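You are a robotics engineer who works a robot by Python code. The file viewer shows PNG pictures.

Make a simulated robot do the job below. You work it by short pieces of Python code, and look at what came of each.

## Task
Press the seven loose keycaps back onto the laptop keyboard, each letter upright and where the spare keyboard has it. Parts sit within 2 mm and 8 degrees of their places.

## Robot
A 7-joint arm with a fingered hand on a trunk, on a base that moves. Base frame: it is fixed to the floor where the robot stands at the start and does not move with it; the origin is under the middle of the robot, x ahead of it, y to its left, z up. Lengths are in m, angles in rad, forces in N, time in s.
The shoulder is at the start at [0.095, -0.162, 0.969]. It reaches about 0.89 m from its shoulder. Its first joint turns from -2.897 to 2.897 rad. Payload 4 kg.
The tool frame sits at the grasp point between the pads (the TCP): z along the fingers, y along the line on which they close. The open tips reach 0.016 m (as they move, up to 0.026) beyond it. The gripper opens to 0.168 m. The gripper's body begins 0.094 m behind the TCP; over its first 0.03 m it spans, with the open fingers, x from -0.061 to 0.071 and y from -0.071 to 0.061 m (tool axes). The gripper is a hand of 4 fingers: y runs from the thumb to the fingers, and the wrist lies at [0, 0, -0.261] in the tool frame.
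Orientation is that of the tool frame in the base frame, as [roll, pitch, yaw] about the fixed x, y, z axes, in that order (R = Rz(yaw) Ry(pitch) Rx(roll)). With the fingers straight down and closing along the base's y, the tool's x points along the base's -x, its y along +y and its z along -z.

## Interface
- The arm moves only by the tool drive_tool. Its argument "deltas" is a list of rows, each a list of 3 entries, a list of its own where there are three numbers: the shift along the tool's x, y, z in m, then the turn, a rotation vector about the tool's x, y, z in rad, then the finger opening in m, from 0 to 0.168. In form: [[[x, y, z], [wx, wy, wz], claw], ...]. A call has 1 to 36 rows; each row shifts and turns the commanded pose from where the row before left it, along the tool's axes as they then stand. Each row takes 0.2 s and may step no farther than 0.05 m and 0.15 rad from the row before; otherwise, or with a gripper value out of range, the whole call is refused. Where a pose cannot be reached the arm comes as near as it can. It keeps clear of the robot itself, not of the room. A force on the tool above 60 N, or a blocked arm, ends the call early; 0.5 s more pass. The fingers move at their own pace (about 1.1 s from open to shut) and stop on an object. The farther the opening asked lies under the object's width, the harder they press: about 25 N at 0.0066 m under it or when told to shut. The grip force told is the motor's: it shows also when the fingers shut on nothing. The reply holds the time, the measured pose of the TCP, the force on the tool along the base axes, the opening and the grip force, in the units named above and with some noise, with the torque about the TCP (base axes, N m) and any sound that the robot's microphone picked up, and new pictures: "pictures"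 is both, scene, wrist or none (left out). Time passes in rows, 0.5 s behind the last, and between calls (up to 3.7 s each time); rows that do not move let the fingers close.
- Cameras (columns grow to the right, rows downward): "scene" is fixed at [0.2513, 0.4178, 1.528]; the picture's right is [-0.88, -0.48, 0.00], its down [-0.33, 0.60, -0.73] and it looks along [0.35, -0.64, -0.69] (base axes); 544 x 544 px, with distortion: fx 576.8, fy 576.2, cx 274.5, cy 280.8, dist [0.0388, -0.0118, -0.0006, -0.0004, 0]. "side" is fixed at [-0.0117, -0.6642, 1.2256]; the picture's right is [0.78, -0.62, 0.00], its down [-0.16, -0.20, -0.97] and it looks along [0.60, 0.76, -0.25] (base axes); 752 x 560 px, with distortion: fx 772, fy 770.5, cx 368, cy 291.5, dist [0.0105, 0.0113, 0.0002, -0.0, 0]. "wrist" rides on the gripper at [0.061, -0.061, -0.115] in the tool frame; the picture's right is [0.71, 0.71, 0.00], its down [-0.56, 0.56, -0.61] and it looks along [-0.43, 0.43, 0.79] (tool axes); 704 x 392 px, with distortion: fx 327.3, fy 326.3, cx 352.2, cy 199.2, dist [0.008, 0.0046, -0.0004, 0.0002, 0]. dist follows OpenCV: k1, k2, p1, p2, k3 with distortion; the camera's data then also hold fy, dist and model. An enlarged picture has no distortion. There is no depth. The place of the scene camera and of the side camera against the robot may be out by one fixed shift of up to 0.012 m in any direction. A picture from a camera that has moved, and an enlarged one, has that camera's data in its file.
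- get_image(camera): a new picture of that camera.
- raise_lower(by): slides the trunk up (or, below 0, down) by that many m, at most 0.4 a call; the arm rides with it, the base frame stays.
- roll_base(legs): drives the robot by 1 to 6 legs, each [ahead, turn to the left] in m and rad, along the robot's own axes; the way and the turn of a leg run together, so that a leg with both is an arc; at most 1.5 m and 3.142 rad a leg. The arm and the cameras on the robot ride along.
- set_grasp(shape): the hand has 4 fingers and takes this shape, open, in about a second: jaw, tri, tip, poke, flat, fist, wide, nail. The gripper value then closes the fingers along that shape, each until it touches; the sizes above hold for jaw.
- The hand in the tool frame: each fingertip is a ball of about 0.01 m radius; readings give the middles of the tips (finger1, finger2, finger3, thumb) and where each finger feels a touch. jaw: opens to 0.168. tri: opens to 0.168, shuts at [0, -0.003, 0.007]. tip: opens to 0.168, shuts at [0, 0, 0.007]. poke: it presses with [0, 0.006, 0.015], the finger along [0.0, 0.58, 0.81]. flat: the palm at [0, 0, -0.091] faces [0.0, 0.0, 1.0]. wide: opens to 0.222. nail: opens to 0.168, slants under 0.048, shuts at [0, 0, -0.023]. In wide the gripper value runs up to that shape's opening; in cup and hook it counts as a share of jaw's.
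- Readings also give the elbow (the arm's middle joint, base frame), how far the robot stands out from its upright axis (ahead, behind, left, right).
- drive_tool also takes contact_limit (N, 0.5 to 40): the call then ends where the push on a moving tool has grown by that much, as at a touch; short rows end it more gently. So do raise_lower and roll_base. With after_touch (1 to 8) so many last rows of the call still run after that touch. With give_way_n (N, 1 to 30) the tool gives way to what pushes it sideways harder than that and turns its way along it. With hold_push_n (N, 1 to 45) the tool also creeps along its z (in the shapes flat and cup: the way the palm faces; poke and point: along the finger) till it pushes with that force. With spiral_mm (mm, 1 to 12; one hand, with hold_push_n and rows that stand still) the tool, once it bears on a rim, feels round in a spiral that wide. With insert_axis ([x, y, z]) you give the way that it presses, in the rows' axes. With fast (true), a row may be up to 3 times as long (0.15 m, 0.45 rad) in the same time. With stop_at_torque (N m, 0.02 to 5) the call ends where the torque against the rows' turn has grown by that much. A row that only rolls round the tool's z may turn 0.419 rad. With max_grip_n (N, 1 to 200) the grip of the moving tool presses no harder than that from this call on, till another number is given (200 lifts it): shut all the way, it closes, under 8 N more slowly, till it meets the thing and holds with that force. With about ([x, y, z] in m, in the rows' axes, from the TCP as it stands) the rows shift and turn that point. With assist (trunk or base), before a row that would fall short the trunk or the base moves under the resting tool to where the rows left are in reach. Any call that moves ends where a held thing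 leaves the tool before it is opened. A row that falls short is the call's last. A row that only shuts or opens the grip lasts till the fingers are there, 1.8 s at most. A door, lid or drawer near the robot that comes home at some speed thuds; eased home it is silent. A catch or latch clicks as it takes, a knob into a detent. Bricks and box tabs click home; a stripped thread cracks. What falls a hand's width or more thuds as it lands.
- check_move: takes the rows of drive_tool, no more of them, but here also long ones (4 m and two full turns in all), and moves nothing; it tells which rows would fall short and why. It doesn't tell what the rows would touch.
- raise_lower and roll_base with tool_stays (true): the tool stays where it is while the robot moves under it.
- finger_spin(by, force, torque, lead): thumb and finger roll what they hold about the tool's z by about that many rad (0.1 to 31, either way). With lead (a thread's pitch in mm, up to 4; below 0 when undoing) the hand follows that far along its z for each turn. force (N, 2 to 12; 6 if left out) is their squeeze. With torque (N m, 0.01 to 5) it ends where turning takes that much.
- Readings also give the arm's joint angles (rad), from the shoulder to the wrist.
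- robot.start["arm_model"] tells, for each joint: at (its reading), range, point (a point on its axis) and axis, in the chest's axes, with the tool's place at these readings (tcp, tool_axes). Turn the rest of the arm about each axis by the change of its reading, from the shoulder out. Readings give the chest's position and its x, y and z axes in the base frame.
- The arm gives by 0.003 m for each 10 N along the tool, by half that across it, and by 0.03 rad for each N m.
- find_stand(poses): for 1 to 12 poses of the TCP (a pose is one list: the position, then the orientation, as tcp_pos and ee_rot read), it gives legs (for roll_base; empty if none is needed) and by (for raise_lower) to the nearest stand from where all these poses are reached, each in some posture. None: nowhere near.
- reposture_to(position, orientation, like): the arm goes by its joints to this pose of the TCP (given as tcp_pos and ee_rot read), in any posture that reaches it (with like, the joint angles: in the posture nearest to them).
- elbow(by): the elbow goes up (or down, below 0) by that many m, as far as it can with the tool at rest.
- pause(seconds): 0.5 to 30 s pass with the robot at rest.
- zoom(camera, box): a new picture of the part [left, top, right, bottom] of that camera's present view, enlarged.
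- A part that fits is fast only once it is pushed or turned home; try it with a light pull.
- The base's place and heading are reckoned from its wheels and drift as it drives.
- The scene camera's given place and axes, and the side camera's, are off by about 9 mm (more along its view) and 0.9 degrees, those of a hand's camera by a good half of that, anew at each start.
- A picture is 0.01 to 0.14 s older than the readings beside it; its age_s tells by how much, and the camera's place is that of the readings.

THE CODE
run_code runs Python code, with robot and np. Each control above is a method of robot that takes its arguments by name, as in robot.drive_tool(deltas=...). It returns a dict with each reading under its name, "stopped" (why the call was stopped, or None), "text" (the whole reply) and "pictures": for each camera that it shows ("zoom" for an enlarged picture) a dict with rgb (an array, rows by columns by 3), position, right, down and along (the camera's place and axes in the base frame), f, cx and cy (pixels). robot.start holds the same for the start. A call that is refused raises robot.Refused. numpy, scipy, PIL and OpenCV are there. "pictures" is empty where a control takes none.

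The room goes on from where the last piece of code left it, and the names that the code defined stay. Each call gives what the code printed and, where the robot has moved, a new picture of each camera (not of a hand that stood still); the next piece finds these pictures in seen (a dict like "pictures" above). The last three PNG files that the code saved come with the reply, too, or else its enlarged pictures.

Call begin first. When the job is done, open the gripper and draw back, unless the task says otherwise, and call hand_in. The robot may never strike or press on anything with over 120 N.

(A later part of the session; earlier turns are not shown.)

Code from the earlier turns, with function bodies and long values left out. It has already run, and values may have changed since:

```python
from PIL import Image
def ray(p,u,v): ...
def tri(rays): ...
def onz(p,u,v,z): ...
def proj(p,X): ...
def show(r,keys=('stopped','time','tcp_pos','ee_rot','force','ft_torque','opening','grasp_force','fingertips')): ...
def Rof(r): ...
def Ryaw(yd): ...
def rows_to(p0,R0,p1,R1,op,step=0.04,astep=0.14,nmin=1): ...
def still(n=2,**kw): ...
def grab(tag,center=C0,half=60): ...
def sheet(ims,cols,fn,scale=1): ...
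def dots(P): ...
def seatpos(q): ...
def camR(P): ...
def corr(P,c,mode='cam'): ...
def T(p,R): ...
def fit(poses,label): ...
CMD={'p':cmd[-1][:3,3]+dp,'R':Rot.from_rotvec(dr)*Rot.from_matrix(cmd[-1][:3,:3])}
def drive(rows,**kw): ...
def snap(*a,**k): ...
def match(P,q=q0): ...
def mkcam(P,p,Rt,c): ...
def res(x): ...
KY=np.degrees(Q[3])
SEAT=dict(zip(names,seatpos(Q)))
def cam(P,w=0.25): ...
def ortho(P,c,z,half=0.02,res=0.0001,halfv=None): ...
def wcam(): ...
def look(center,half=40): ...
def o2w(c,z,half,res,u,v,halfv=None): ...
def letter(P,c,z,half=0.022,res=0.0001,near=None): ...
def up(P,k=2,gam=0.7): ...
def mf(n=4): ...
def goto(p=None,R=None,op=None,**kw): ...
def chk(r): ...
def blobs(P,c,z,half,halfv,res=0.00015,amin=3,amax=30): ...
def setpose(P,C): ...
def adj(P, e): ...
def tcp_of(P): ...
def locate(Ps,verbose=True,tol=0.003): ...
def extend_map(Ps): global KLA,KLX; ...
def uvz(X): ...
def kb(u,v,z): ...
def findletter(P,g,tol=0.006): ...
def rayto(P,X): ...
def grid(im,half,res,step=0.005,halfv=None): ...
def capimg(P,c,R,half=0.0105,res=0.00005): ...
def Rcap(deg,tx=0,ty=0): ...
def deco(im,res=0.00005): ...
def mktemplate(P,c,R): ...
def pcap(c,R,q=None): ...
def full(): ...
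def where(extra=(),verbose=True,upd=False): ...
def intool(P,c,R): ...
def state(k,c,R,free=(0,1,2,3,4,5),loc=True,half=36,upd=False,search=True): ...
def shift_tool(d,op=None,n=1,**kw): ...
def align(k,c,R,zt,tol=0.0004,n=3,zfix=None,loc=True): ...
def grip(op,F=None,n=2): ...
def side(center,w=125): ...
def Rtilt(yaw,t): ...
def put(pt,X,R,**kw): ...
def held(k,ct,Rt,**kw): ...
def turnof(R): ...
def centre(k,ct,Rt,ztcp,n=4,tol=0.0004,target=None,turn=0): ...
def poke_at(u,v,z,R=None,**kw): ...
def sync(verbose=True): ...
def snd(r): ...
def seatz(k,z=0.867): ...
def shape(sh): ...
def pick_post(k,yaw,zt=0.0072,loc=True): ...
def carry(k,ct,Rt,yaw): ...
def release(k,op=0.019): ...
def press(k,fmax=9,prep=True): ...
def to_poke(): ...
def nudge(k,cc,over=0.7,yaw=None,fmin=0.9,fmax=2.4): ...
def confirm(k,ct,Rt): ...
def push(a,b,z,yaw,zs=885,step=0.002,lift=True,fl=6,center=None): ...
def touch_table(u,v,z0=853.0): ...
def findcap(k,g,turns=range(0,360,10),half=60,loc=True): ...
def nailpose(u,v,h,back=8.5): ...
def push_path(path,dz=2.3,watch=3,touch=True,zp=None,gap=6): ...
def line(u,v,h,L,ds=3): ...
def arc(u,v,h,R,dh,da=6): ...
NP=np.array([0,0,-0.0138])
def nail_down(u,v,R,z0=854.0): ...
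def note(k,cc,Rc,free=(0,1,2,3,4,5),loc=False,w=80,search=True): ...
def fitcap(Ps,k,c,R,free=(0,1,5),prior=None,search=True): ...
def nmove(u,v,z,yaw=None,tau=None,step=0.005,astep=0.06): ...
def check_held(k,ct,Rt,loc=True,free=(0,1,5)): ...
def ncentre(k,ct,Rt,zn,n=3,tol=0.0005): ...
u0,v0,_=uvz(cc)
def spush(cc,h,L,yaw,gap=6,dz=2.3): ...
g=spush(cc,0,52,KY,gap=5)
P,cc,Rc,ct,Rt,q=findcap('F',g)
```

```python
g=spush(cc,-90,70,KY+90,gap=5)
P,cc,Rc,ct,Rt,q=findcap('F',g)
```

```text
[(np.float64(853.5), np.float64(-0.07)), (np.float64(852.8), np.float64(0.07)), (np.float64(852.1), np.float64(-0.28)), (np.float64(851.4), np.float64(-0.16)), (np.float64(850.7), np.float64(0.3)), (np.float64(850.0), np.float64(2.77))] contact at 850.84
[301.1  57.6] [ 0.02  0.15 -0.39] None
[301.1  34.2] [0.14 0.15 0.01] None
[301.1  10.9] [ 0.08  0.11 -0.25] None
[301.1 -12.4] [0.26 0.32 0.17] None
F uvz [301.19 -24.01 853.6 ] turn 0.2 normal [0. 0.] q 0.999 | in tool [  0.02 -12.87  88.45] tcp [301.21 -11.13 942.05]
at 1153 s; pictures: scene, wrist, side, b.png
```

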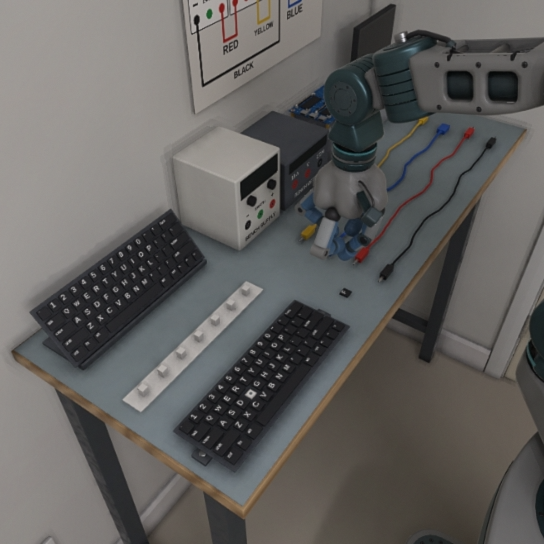

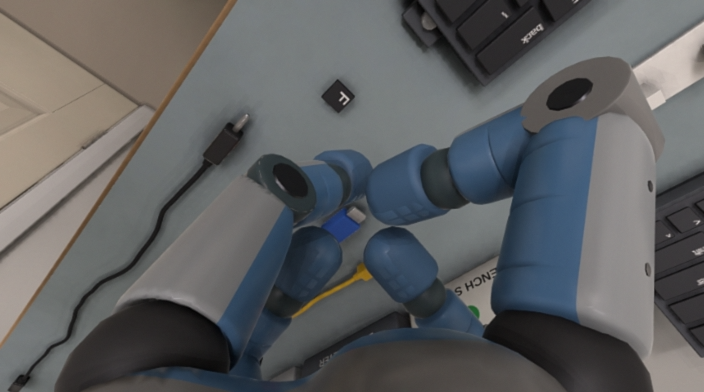

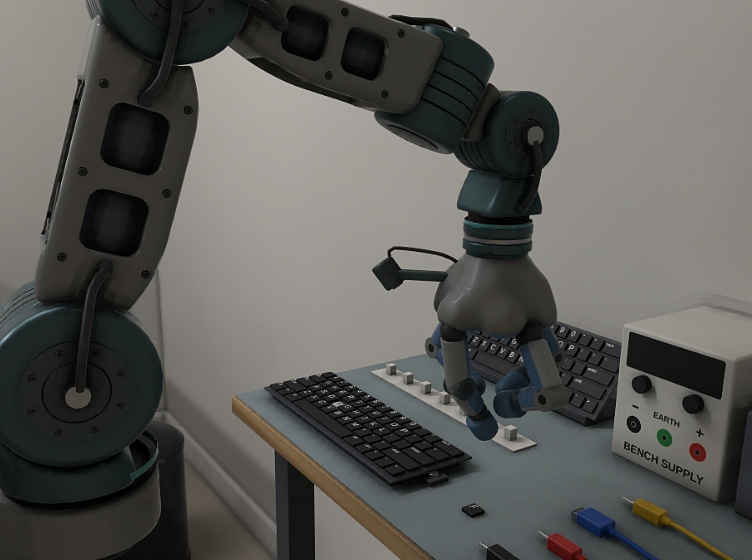

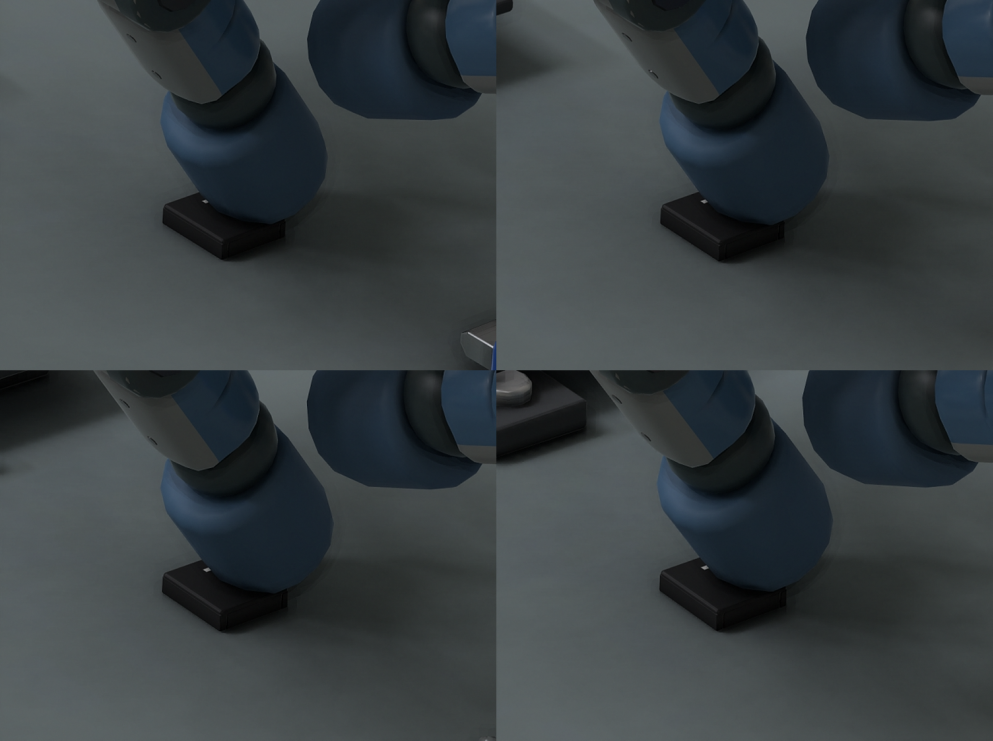

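```python
uF,vF,_=uvz(cc);cF=cc.copy()
goto(kb(uF,vF,1000));goto(R=KY+180)
shape('nail');grip(0.02)
R=Rtilt(KY+180,-10)
put(NP,kb(uF,vF,930),R);still(2)
P,cc,Rc,ct,Rt,q=state('F',cF,Rcap(0),free=(0,1,5),loc=True,upd=True)
uF,vF,_=uvz(cc)
put(NP,kb(uF,vF,872),R,step=0.01);r=still(3);print(r['mean force'],r.get('touch'))
P,cc,Rc,ct,Rt,q=state('F',cc,Rcap(0),free=(0,1,5),loc=False)
Image.fromarray(up(P['rgb'])).save('a.png');Image.fromarray(up(side(kb(uF,vF,865),200))).save('b.png')
```

```text
op 0.02 -> 0.0202 gf 0.0 F [0.25, 0.09, 0.27] tips [0.0, 0.0201, -0.0234] [0.0001, -0.0196, -0.0227] idle [0.1237, 0.0, -0.0124] touch None
F uvz [300.13 -23.58 853.6 ] turn 0.3 normal [0. 0.] q 0.999 | in tool [12.76  0.91 61.32] tcp [301.05 -21.66 916.21]
[0.18, 0.26, 0.09] None
F uvz [300.79 -23.75 853.6 ] turn 0.2 normal [0. 0.] q 0.999 | in tool [ 3.42 -0.64  4.  ] tcp [300.15 -21.08 858.13]
Traceback (most recent call last):
  File "code79", line 10, in <module>
    Image.fromarray(up(P['rgb'])).save('a.png');Image.fromarray(up(side(kb(uF,vF,865),200))).save('b.png')
                    ~~^^^^^^^^^^
  File "code19", line 6, in up
    im=(255*(P['rgb']/255.)**gam).astype(np.uint8);return cv2.resize(im,None,fx=k,fy=k,interpolation=cv2.INTER_CUBIC)
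             ~^^^^^^^
IndexError: only integers, slices (`:`), ellipsis (`...`), numpy.newaxis (`None`) and integer or boolean arrays are valid indices
at 1167 s; pictures: scene, wrist, side, 2118_zoom.png, 2119_zoom.png, 2122_zoom.png
```

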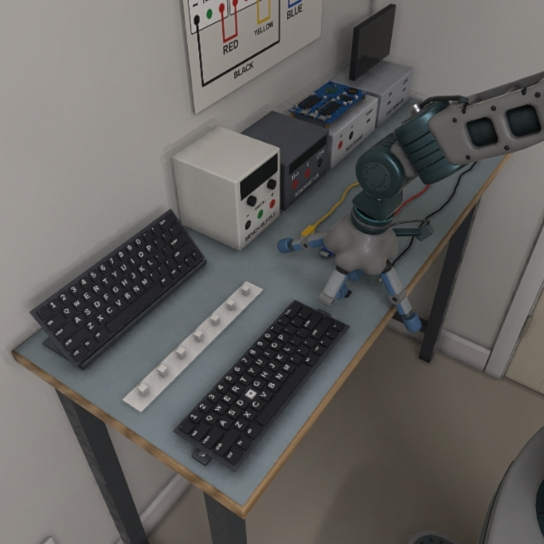

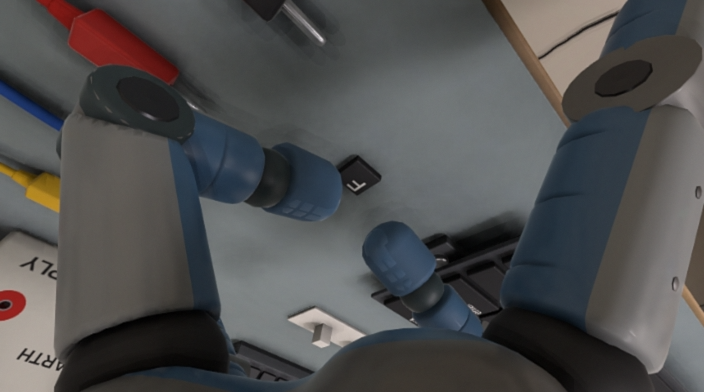

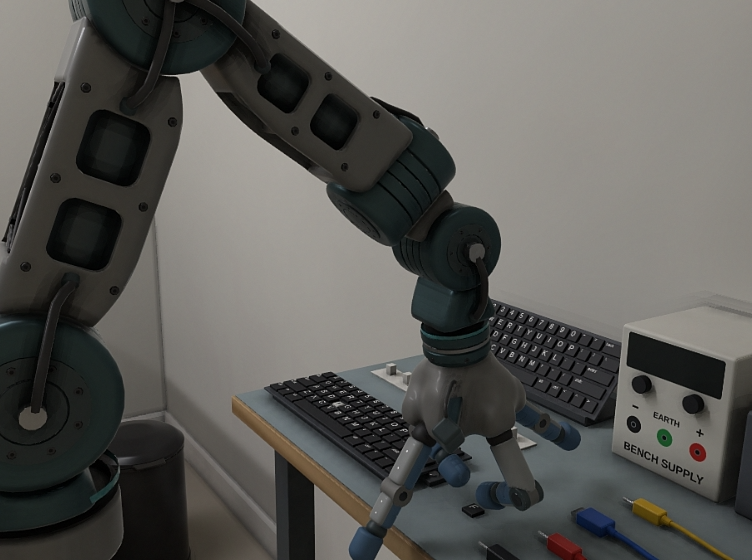

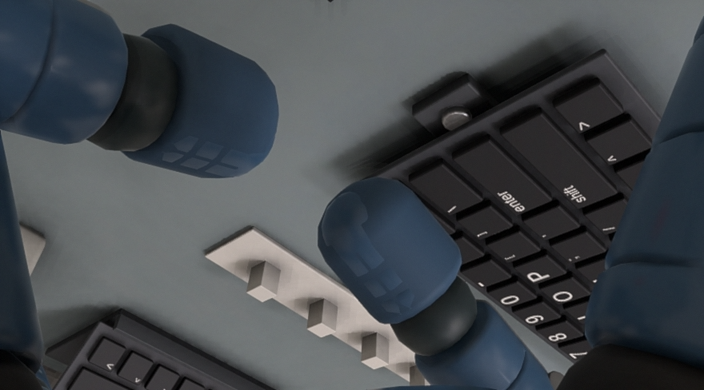

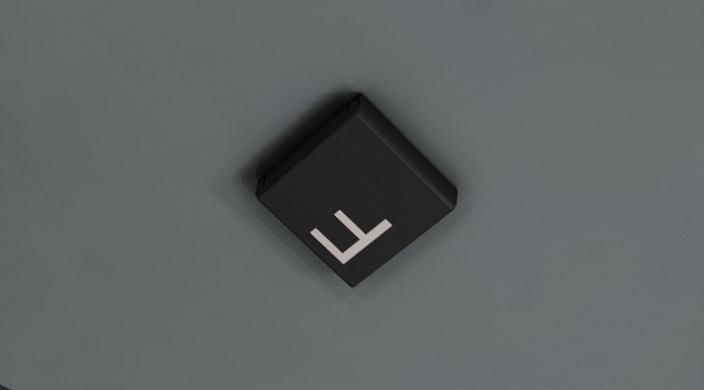

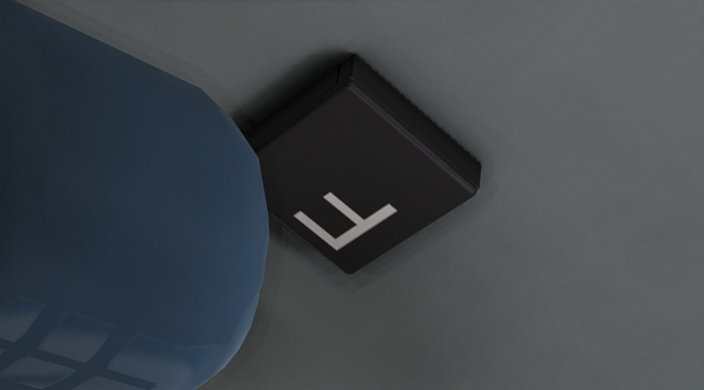

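```python
uF,vF,_=uvz(cc)
put(NP,kb(uF,vF,858),R,step=0.004);r=still(3);print(r['mean force'],r.get('touch'))
P,cc,Rc,ct,Rt,q=state('F',cc,Rcap(0),free=(0,1,5),loc=False)
if q>0.9: uF,vF,_=uvz(cc)
zc=nail_down(uF,vF,R)
put(NP,kb(uF,vF,zc+0.2),R);r=still(3);print(r['mean force'],r.get('touch'))
P,cc2,Rc2,ct,Rt,q=state('F',cc,Rcap(0),free=(0,1,5),loc=False)
Image.fromarray(up(P)).save('a.png');Image.fromarray(up(side(kb(uF,vF,858),110))).save('b.png')
```

```text
[0.06, 0.32, -0.1] None
F uvz [300.93 -24.1  853.6 ] turn 0.2 normal [0. 0.] q 0.998 | in tool [ 1.1  -0.39 -9.63] tcp [300.54 -21.34 844.31]
[(854.0, -0.02), (853.3, 0.0), (852.6, 0.28), (851.9, 1.45)] contact at 852.34 [None, None, None, [0.0067, -0.0149, -0.0135]]
[0.64, -0.48, 0.9] [None, None, None, [0.0064, -0.0146, -0.0136]]
F uvz [300.63 -24.09 853.6 ] turn 0.1 normal [0. 0.] q 0.998 | in tool [ -0.2    0.07 -15.06] tcp [300.7  -21.67 838.74]
at 1177 s; pictures: scene, wrist, side, a.png, b.png
```

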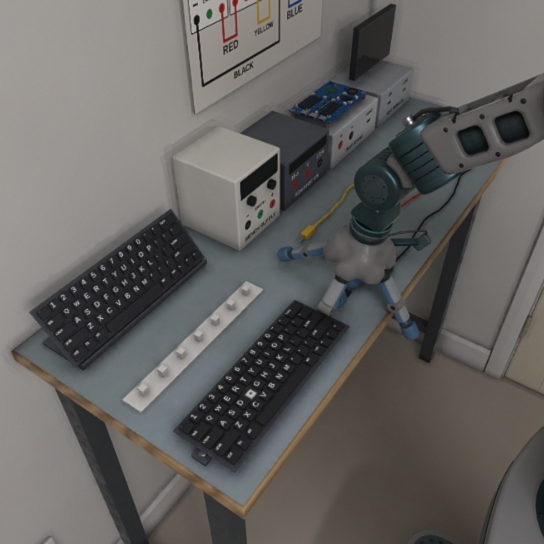

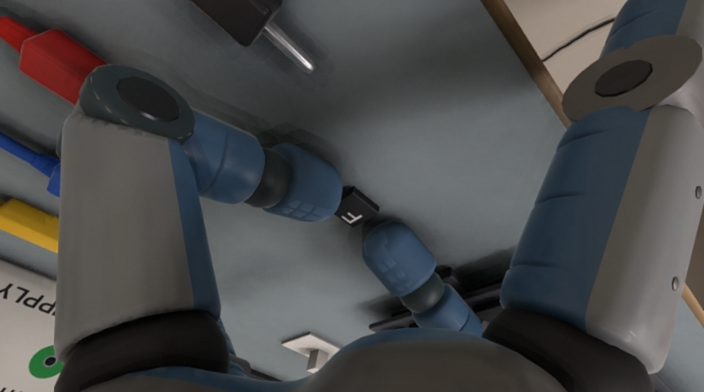

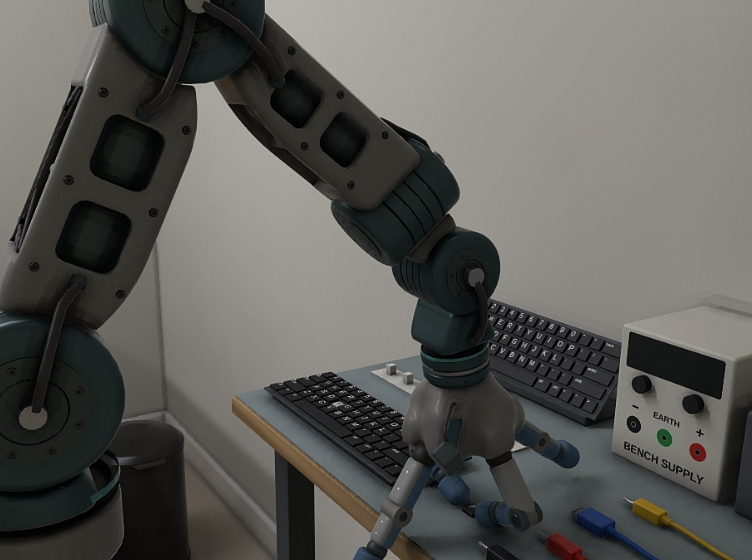

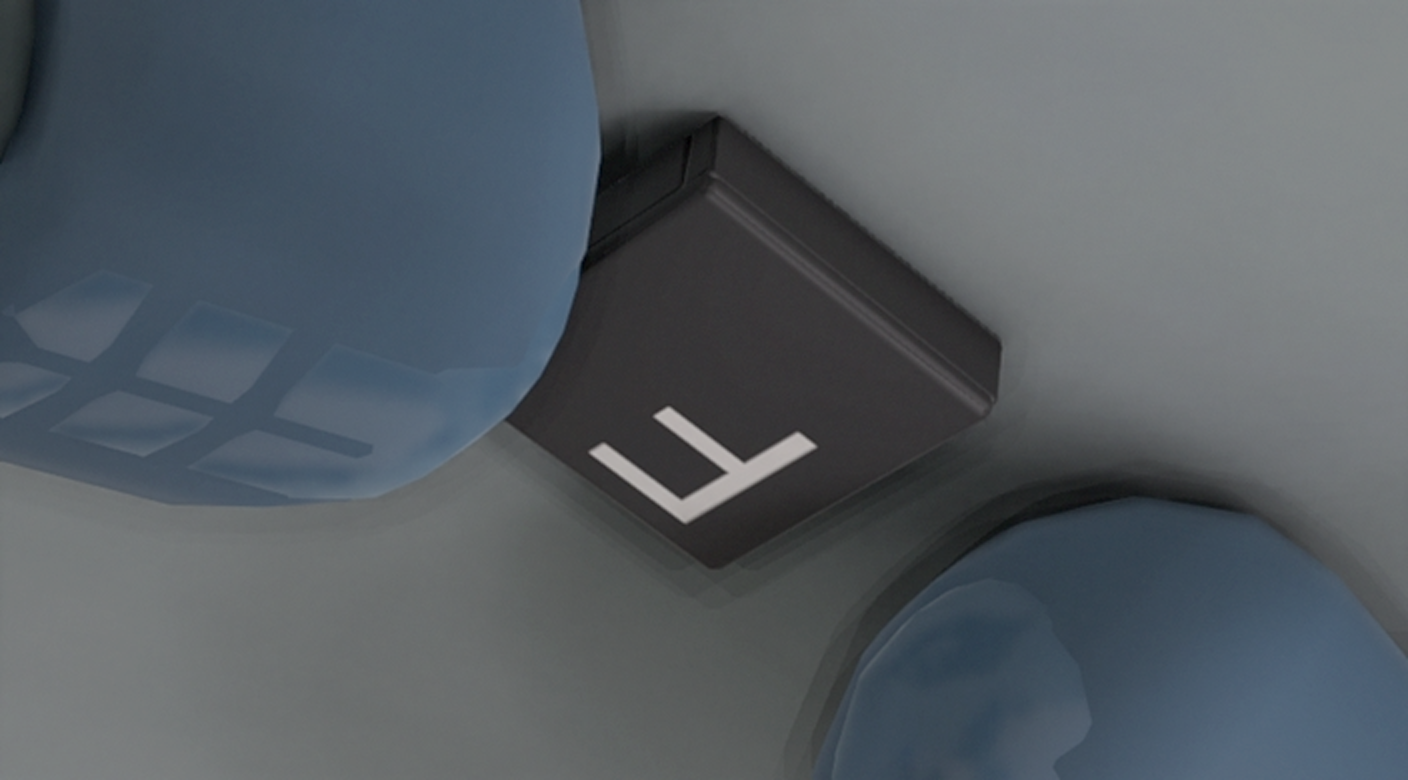

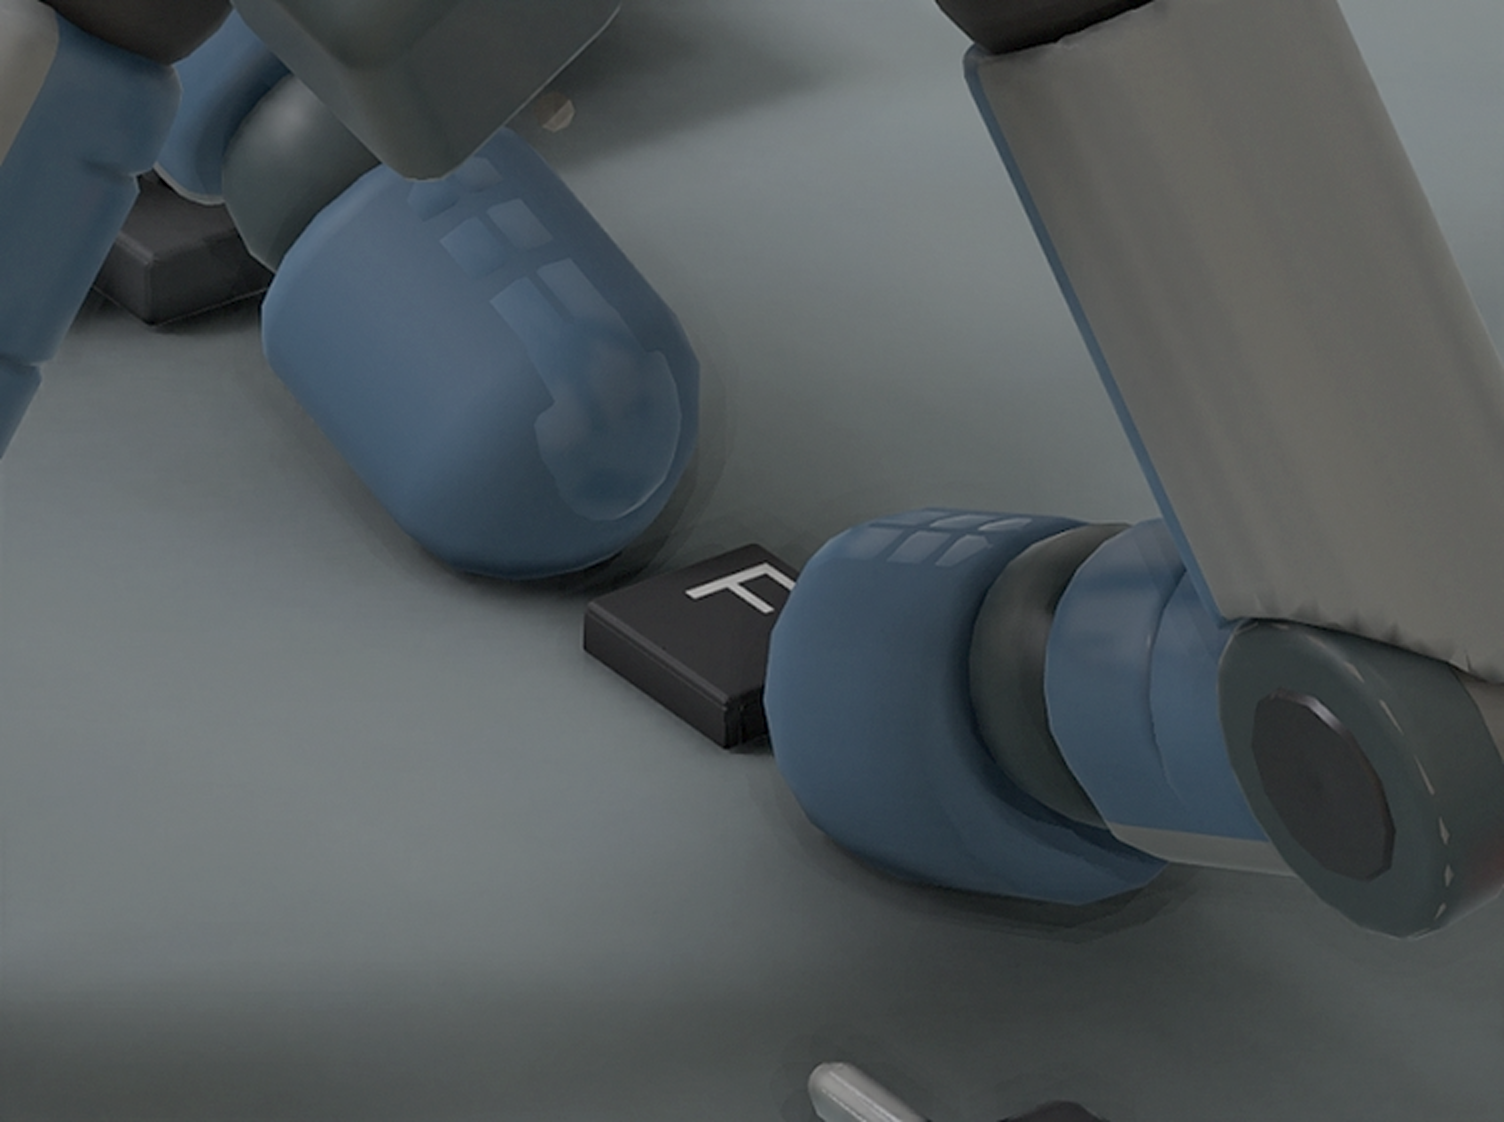

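```python
sims=[]
grip(0.013,2);sims.append(side(kb(uF,vF,858),90)['rgb'])
grip(0.002,2,n=4);sims.append(side(kb(uF,vF,858),90)['rgb'])
goto(CMD['p']+[0,0,0.003],step=0.001);robot.pause(seconds=4);r=still(2);print(r['opening'],r['grasp_force'],r.get('touch'));sims.append(side(kb(uF,vF,858),90)['rgb'])
goto(CMD['p']+[0,0,0.004],step=0.001);r=still(4);print(r['opening'],r['grasp_force'],r.get('touch'));sims.append(side(kb(uF,vF,858),90)['rgb'])
ct=np.array([-0.0004,0,-0.0142]);Rt=CMD['R'].inv()*Rcap(0)
P,cc,Rc,q=check_held('F',ct,Rt,loc=False,free=(0,1,2,3,4,5))
sheet(sims,2,'b.png',0.9);Image.fromarray(up(P)).save('a.png')
```

```text
op 0.013 -> 0.013 gf 0.1 F [-0.02, -0.17, -0.12] tips [0.0004, 0.0165, -0.0239] [-0.0003, -0.0166, -0.0239] idle [0.1235, -0.0002, -0.0115] touch [None, [0.006, 0.0122, -0.014], None, None]
op 0.002 -> 0.0082 gf 1.9 F [0.05, 0.04, 0.2] tips [-0.0003, 0.0133, -0.0246] [-0.0002, -0.0132, -0.0244] idle [0.1159, 0.0001, -0.0058] touch [None, [0.0013, 0.0084, -0.0162], None, [0.0014, -0.0079, -0.0152]]
0.0082 2.4 [None, [-0.0005, 0.0079, -0.015], None, [0.0008, -0.0079, -0.0157]]
0.0082 1.4 [None, [0.0004, 0.0079, -0.0148], None, [0.0009, -0.0078, -0.0155]]
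F uvz [297.32 -21.25 856.58] turn -1.6 normal [-2.8 -2.6] q 0.995 | in tool [ -2.22   3.07 -11.5 ] nail [300.39 -23.84 858.47] open 0.0082 1.8 [-0.1, 0.02, -0.06] [None, [0.0, 0.0078, -0.0153], None, [0.0004, -0.0087, -0.0147]]
at 1189 s; pictures: scene, wrist, side, b.png, a.png
```

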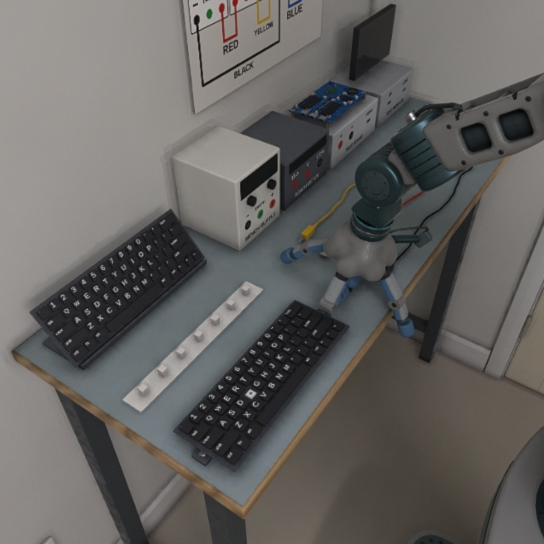

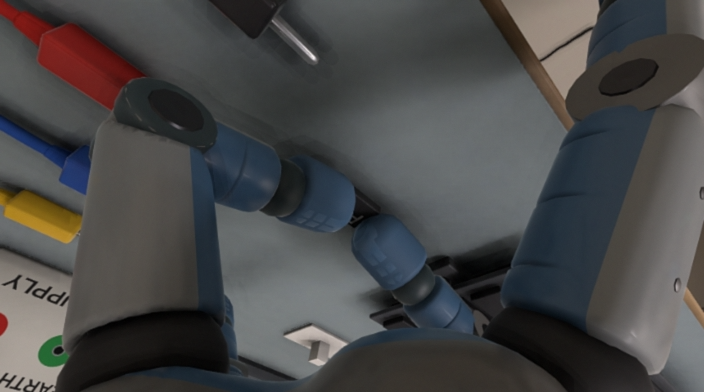

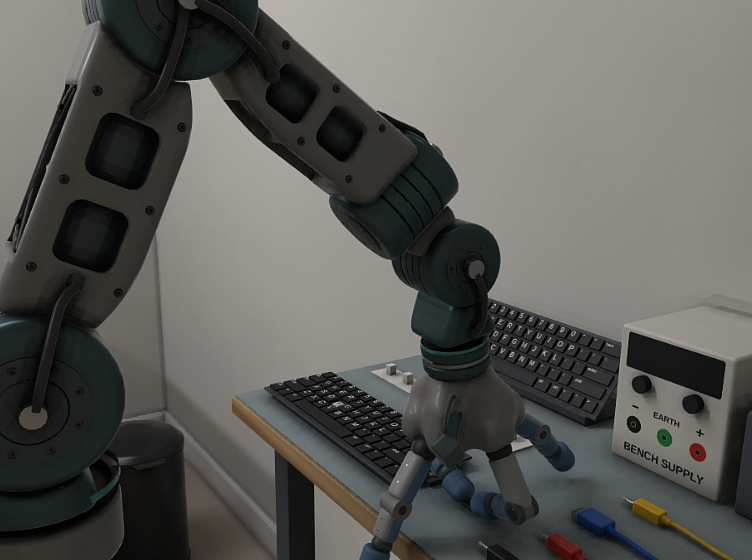

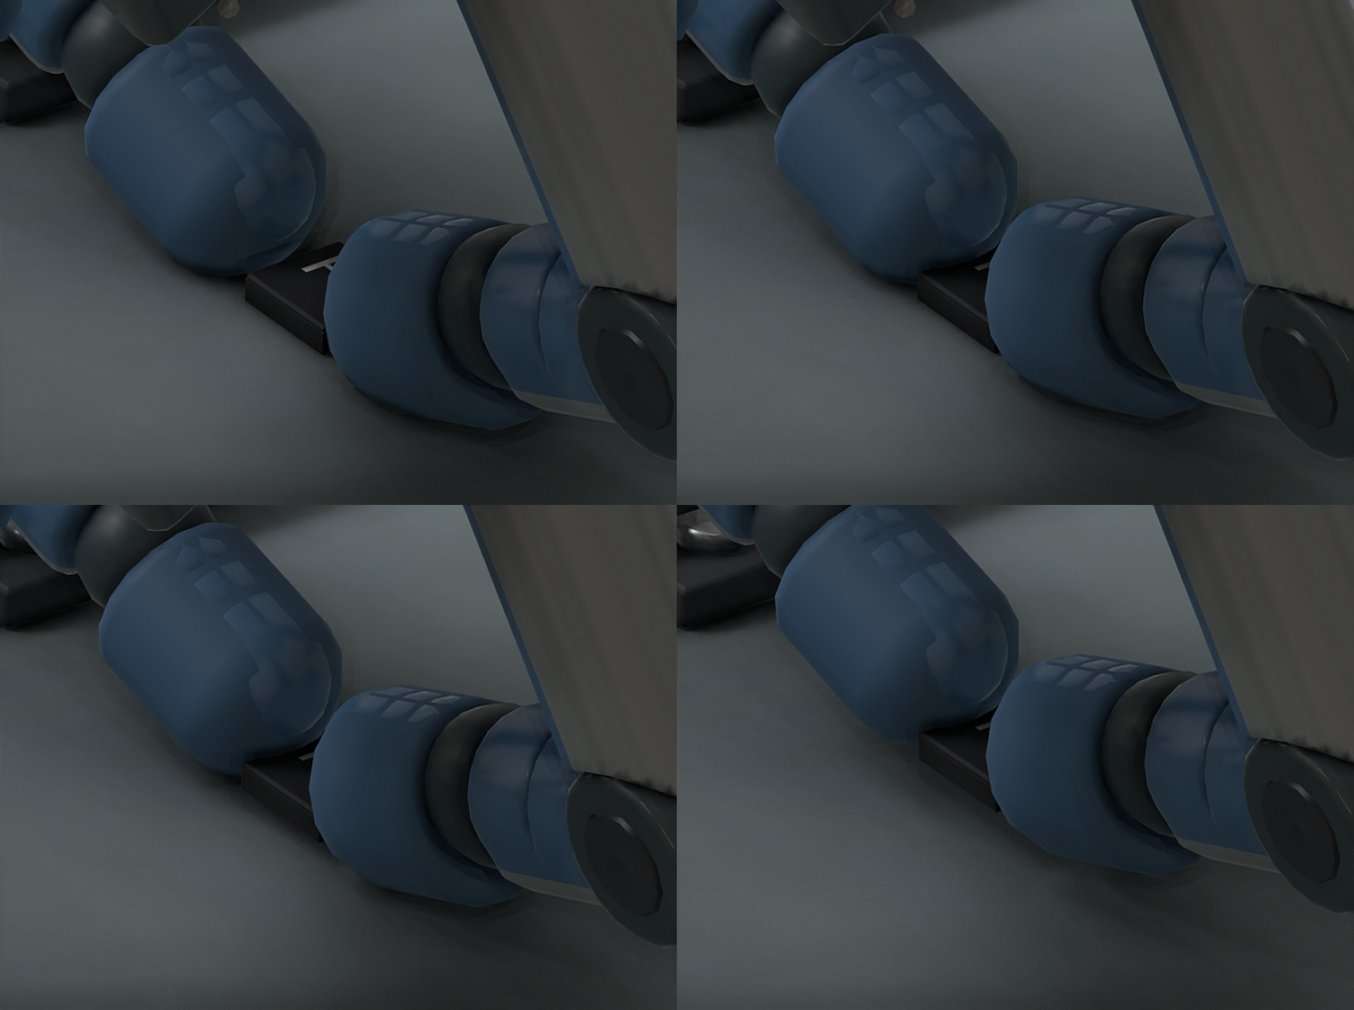

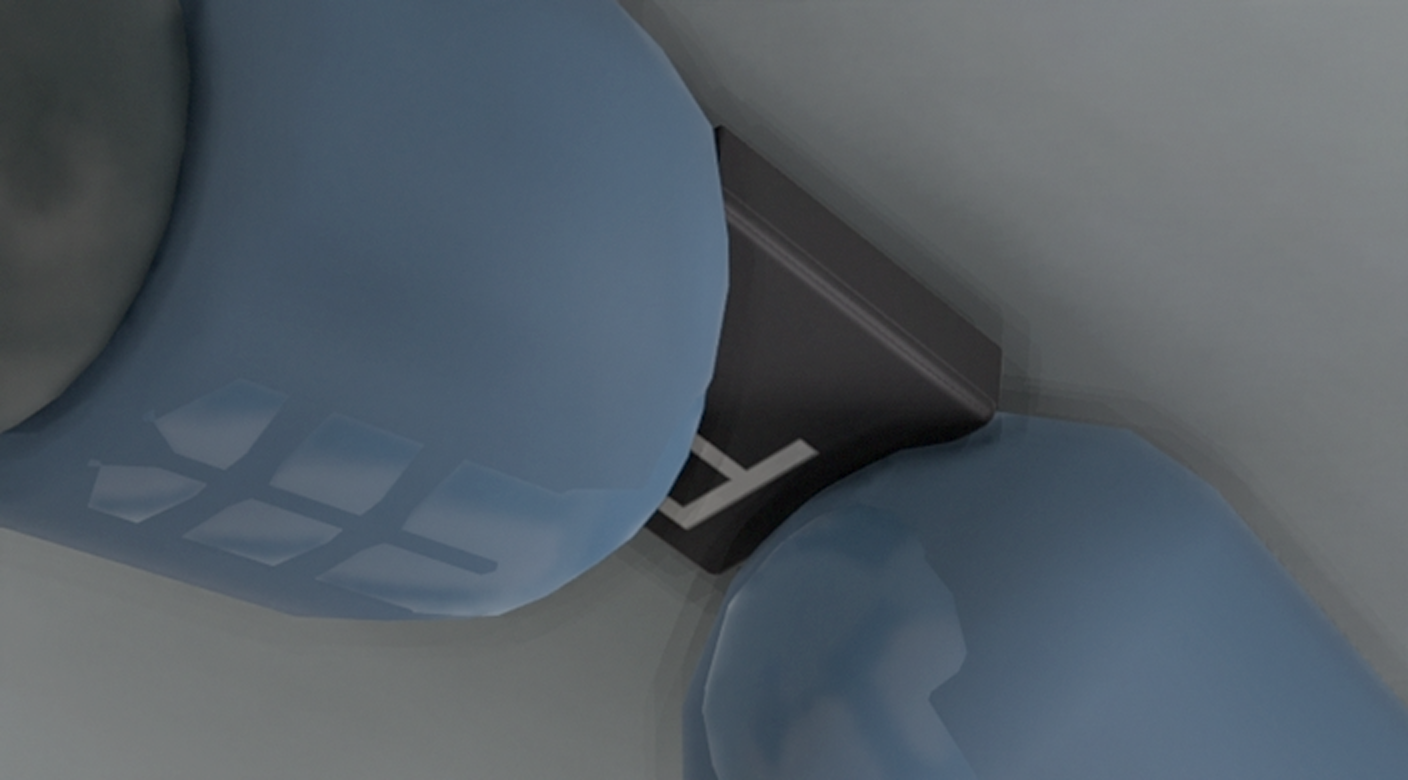

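```python
P,cc,Rc,q=check_held('F',ct,Rt,loc=False)
nmove(uF,vF,877,step=0.003)
P,cc,Rc,q=check_held('F',ct,Rt,loc=False);assert q>0.9
nmove(270,-32,877)
nmove(160,-32,877)
P,cc,Rc,q=check_held('F',ct,Rt,loc=True);assert q>0.9
Image.fromarray(up(P)).save('a.png');Image.fromarray(up(side(kb(160,-32,872),150))).save('b.png')
```

```text
F uvz [299.14 -23.28 858.93] turn 0.0 normal [-0.  0.] q 0.99 | in tool [ -0.63   1.25 -14.16] nail [300.39 -23.84 858.47] open 0.0082 2.5 [0.06, -0.41, -0.07] [None, [0.0, 0.0079, -0.015], None, [0.001, -0.0078, -0.0152]]
F uvz [299.68 -23.6  876.96] turn 0.0 normal [-0.  0.] q 0.99 | in tool [ -0.64   1.26 -14.16] nail [300.93 -24.17 876.5 ] open 0.0082 2.4 [0.0, 0.37, 0.06] [None, [-0.0002, 0.008, -0.0155], None, [0.0011, -0.0081, -0.0145]]
locate n 11 med 0.57 true-cmd [ 0.31 -0.46 -1.43] [-2.6 -3.  -4.3] sig [0.11 0.07 0.11]
F uvz [159.15 -31.12 876.03] turn 0.0 normal [-0.1 -0.2] q 0.988 | in tool [ -0.63   1.23 -14.16] nail [160.38 -31.68 875.57] open 0.0082 2.1 [0.05, -0.2, 0.2] [None, [-0.0002, 0.0079, -0.0147], None, [-0.0001, -0.0076, -0.0152]]
at 1199 s; pictures: scene, wrist, side, a.png, b.png
```

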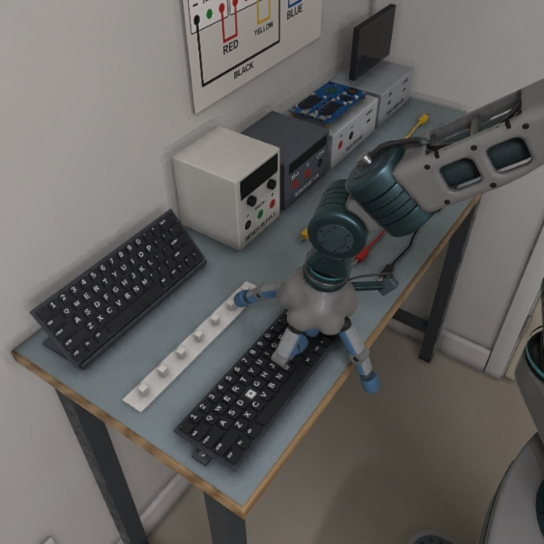

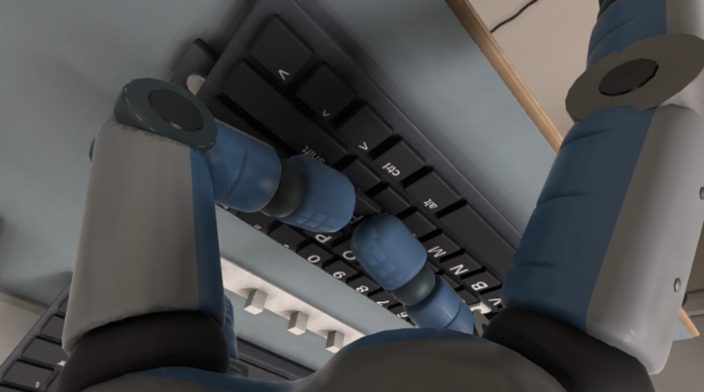

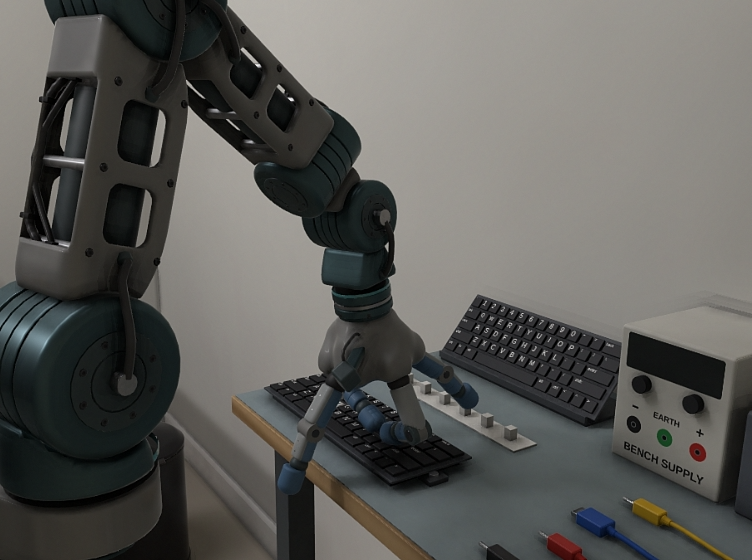

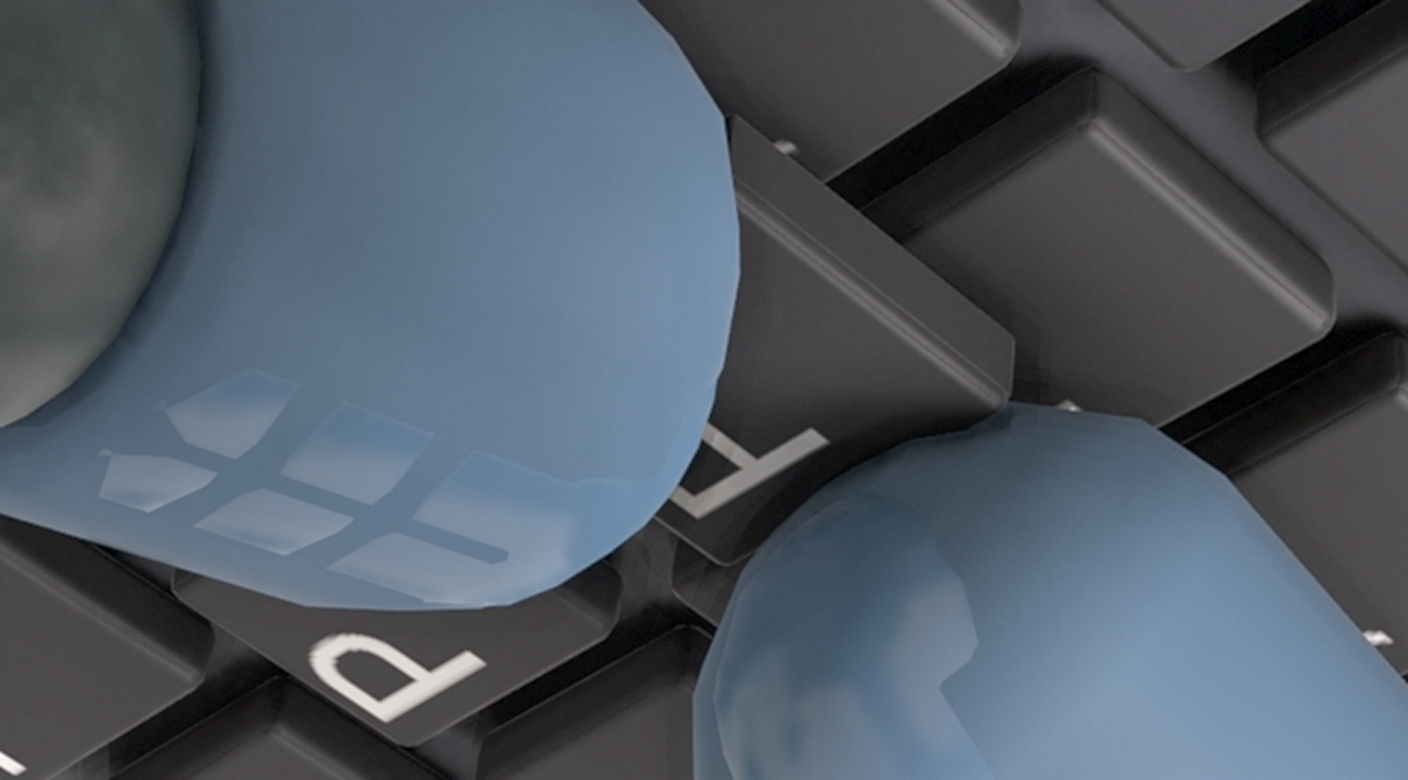

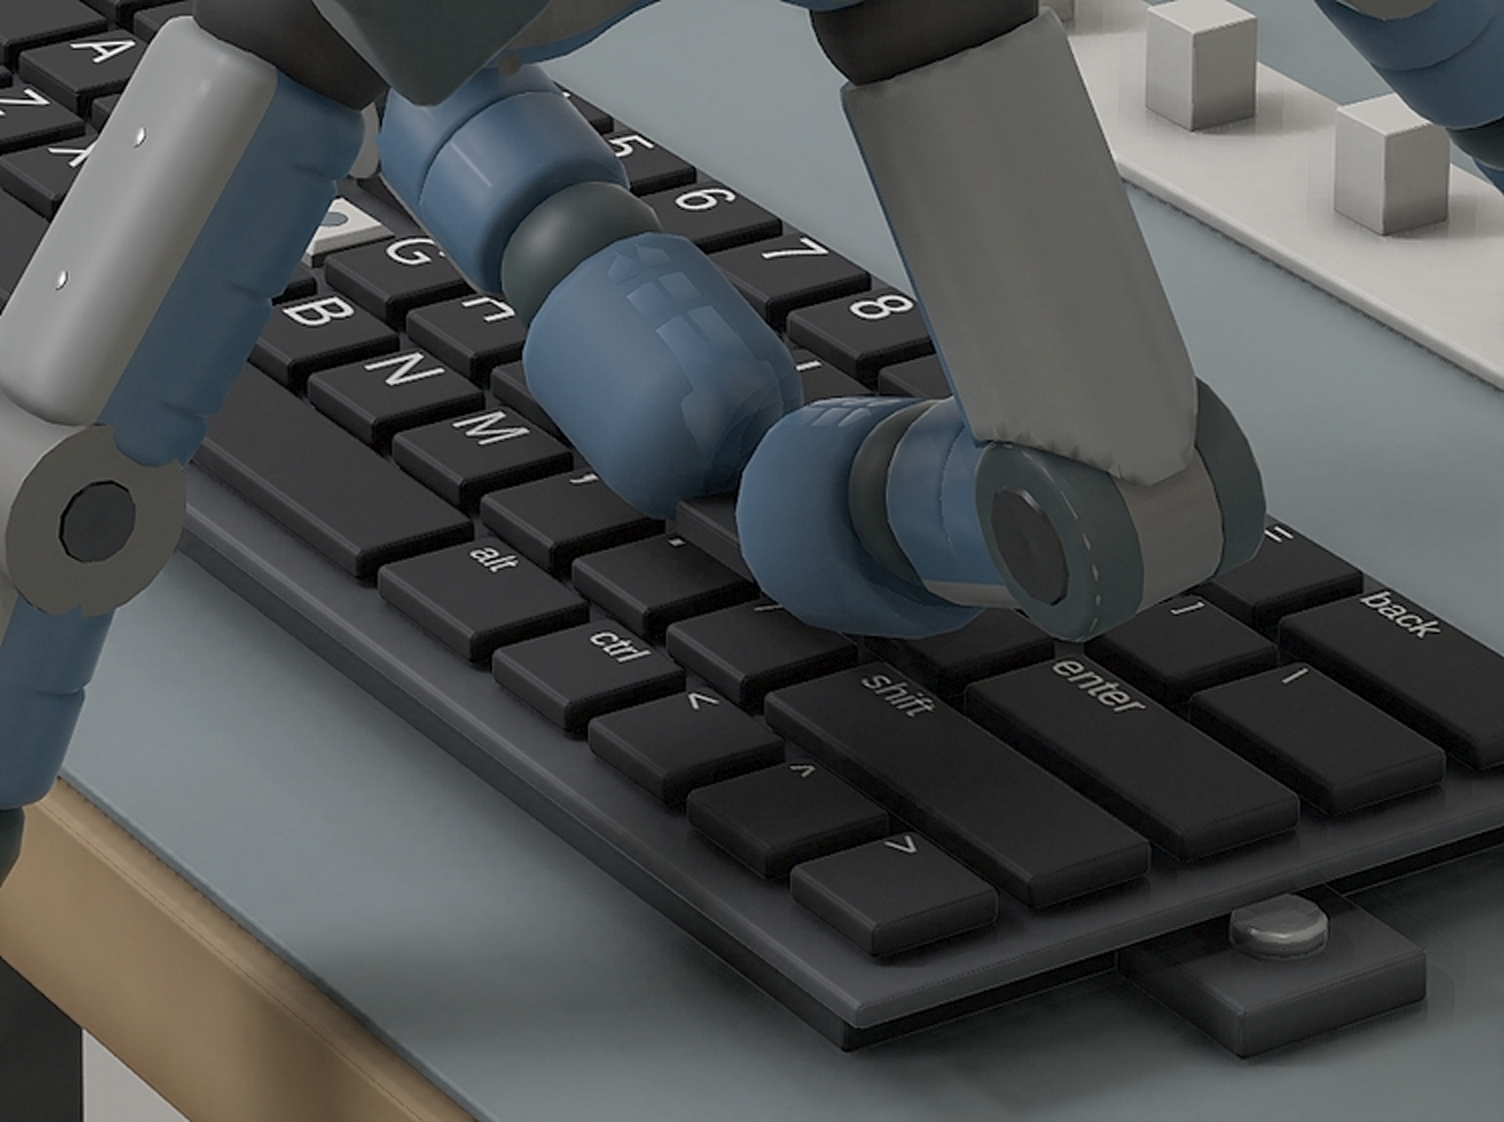

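```python
ct=np.array([-0.0003,0.0009,-0.0146])
nmove(80,-30,877);nmove(43.7,-19.5,876)
P,cc,Rc=ncentre('F',ct,Rt,873,n=2)
P,cc,Rc=ncentre('F',ct,Rt,870.2,n=2)
Image.fromarray(up(P)).save('a.png');Image.fromarray(up(side(SEAT['F'],90))).save('b.png')
```

```text
locate n 21 med 1.18 true-cmd [ 1.21 -0.6   0.06] [-6. -3. -6.] sig [0.03 0.02 0.03]
F uvz [ 43.12 -18.07 876.89] turn -0.1 normal [-0.3 -0.2] q 0.988 | in tool [ -0.36   0.95 -14.59] nail [ 44.07 -18.29 876.05] open 0.0082 1.7 [-0.14, 0.34, 0.04] [None, [0.0008, 0.0078, -0.0156], None, [0.0006, -0.0083, -0.0147]]
  error [-0.32 -0.95 -3.06]
locate n 23 med 1.09 true-cmd [-0.57  0.39  0.53] [-4.8 -1.7 -4.7] sig [0.03 0.02 0.03]
F uvz [ 42.49 -19.6  874.36] turn -0.1 normal [-0.3 -0.1] q 0.987 | in tool [ -0.37   0.95 -14.59] nail [ 43.44 -19.82 873.52] open 0.0082 2.1 [-0.41, -0.3, -0.36] [None, [0.0004, 0.0075, -0.0158], None, [-0.0005, -0.0082, -0.0158]]
  error [ 0.31  0.58 -0.53]
locate n 23 med 1.02 true-cmd [ 0.03 -0.01  0.03] [-4.9 -1.7 -4.8] sig [0.03 0.02 0.03]
F uvz [ 42.49 -19.56 874.39] turn -0.1 normal [-0.3 -0.1] q 0.988 | in tool [ -0.37   0.95 -14.59] nail [ 43.44 -19.79 873.55] open 0.0082 1.5 [0.0, 0.03, 0.11] [None, [0.0001, 0.0076, -0.0144], None, [0.0002, -0.0081, -0.0155]]
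  error [ 0.31  0.55 -3.35]
locate n 24 med 0.95 true-cmd [-0.36  0.44  0.36] [-4.5 -1.5 -4.2] sig [0.03 0.02 0.03]
F uvz [ 42.41 -19.42 871.39] turn -0.0 normal [-0.2 -0.1] q 0.988 | in tool [ -0.37   0.95 -14.59] nail [ 43.36 -19.64 870.56] open 0.0082 1.6 [0.25, -0.05, -0.09] [None, [-0.0003, 0.0079, -0.0145], None, [0.0008, -0.0079, -0.015]]
  error [ 0.39  0.4  -0.36]
at 1209 s; pictures: scene, wrist, side, a.png, b.png
```

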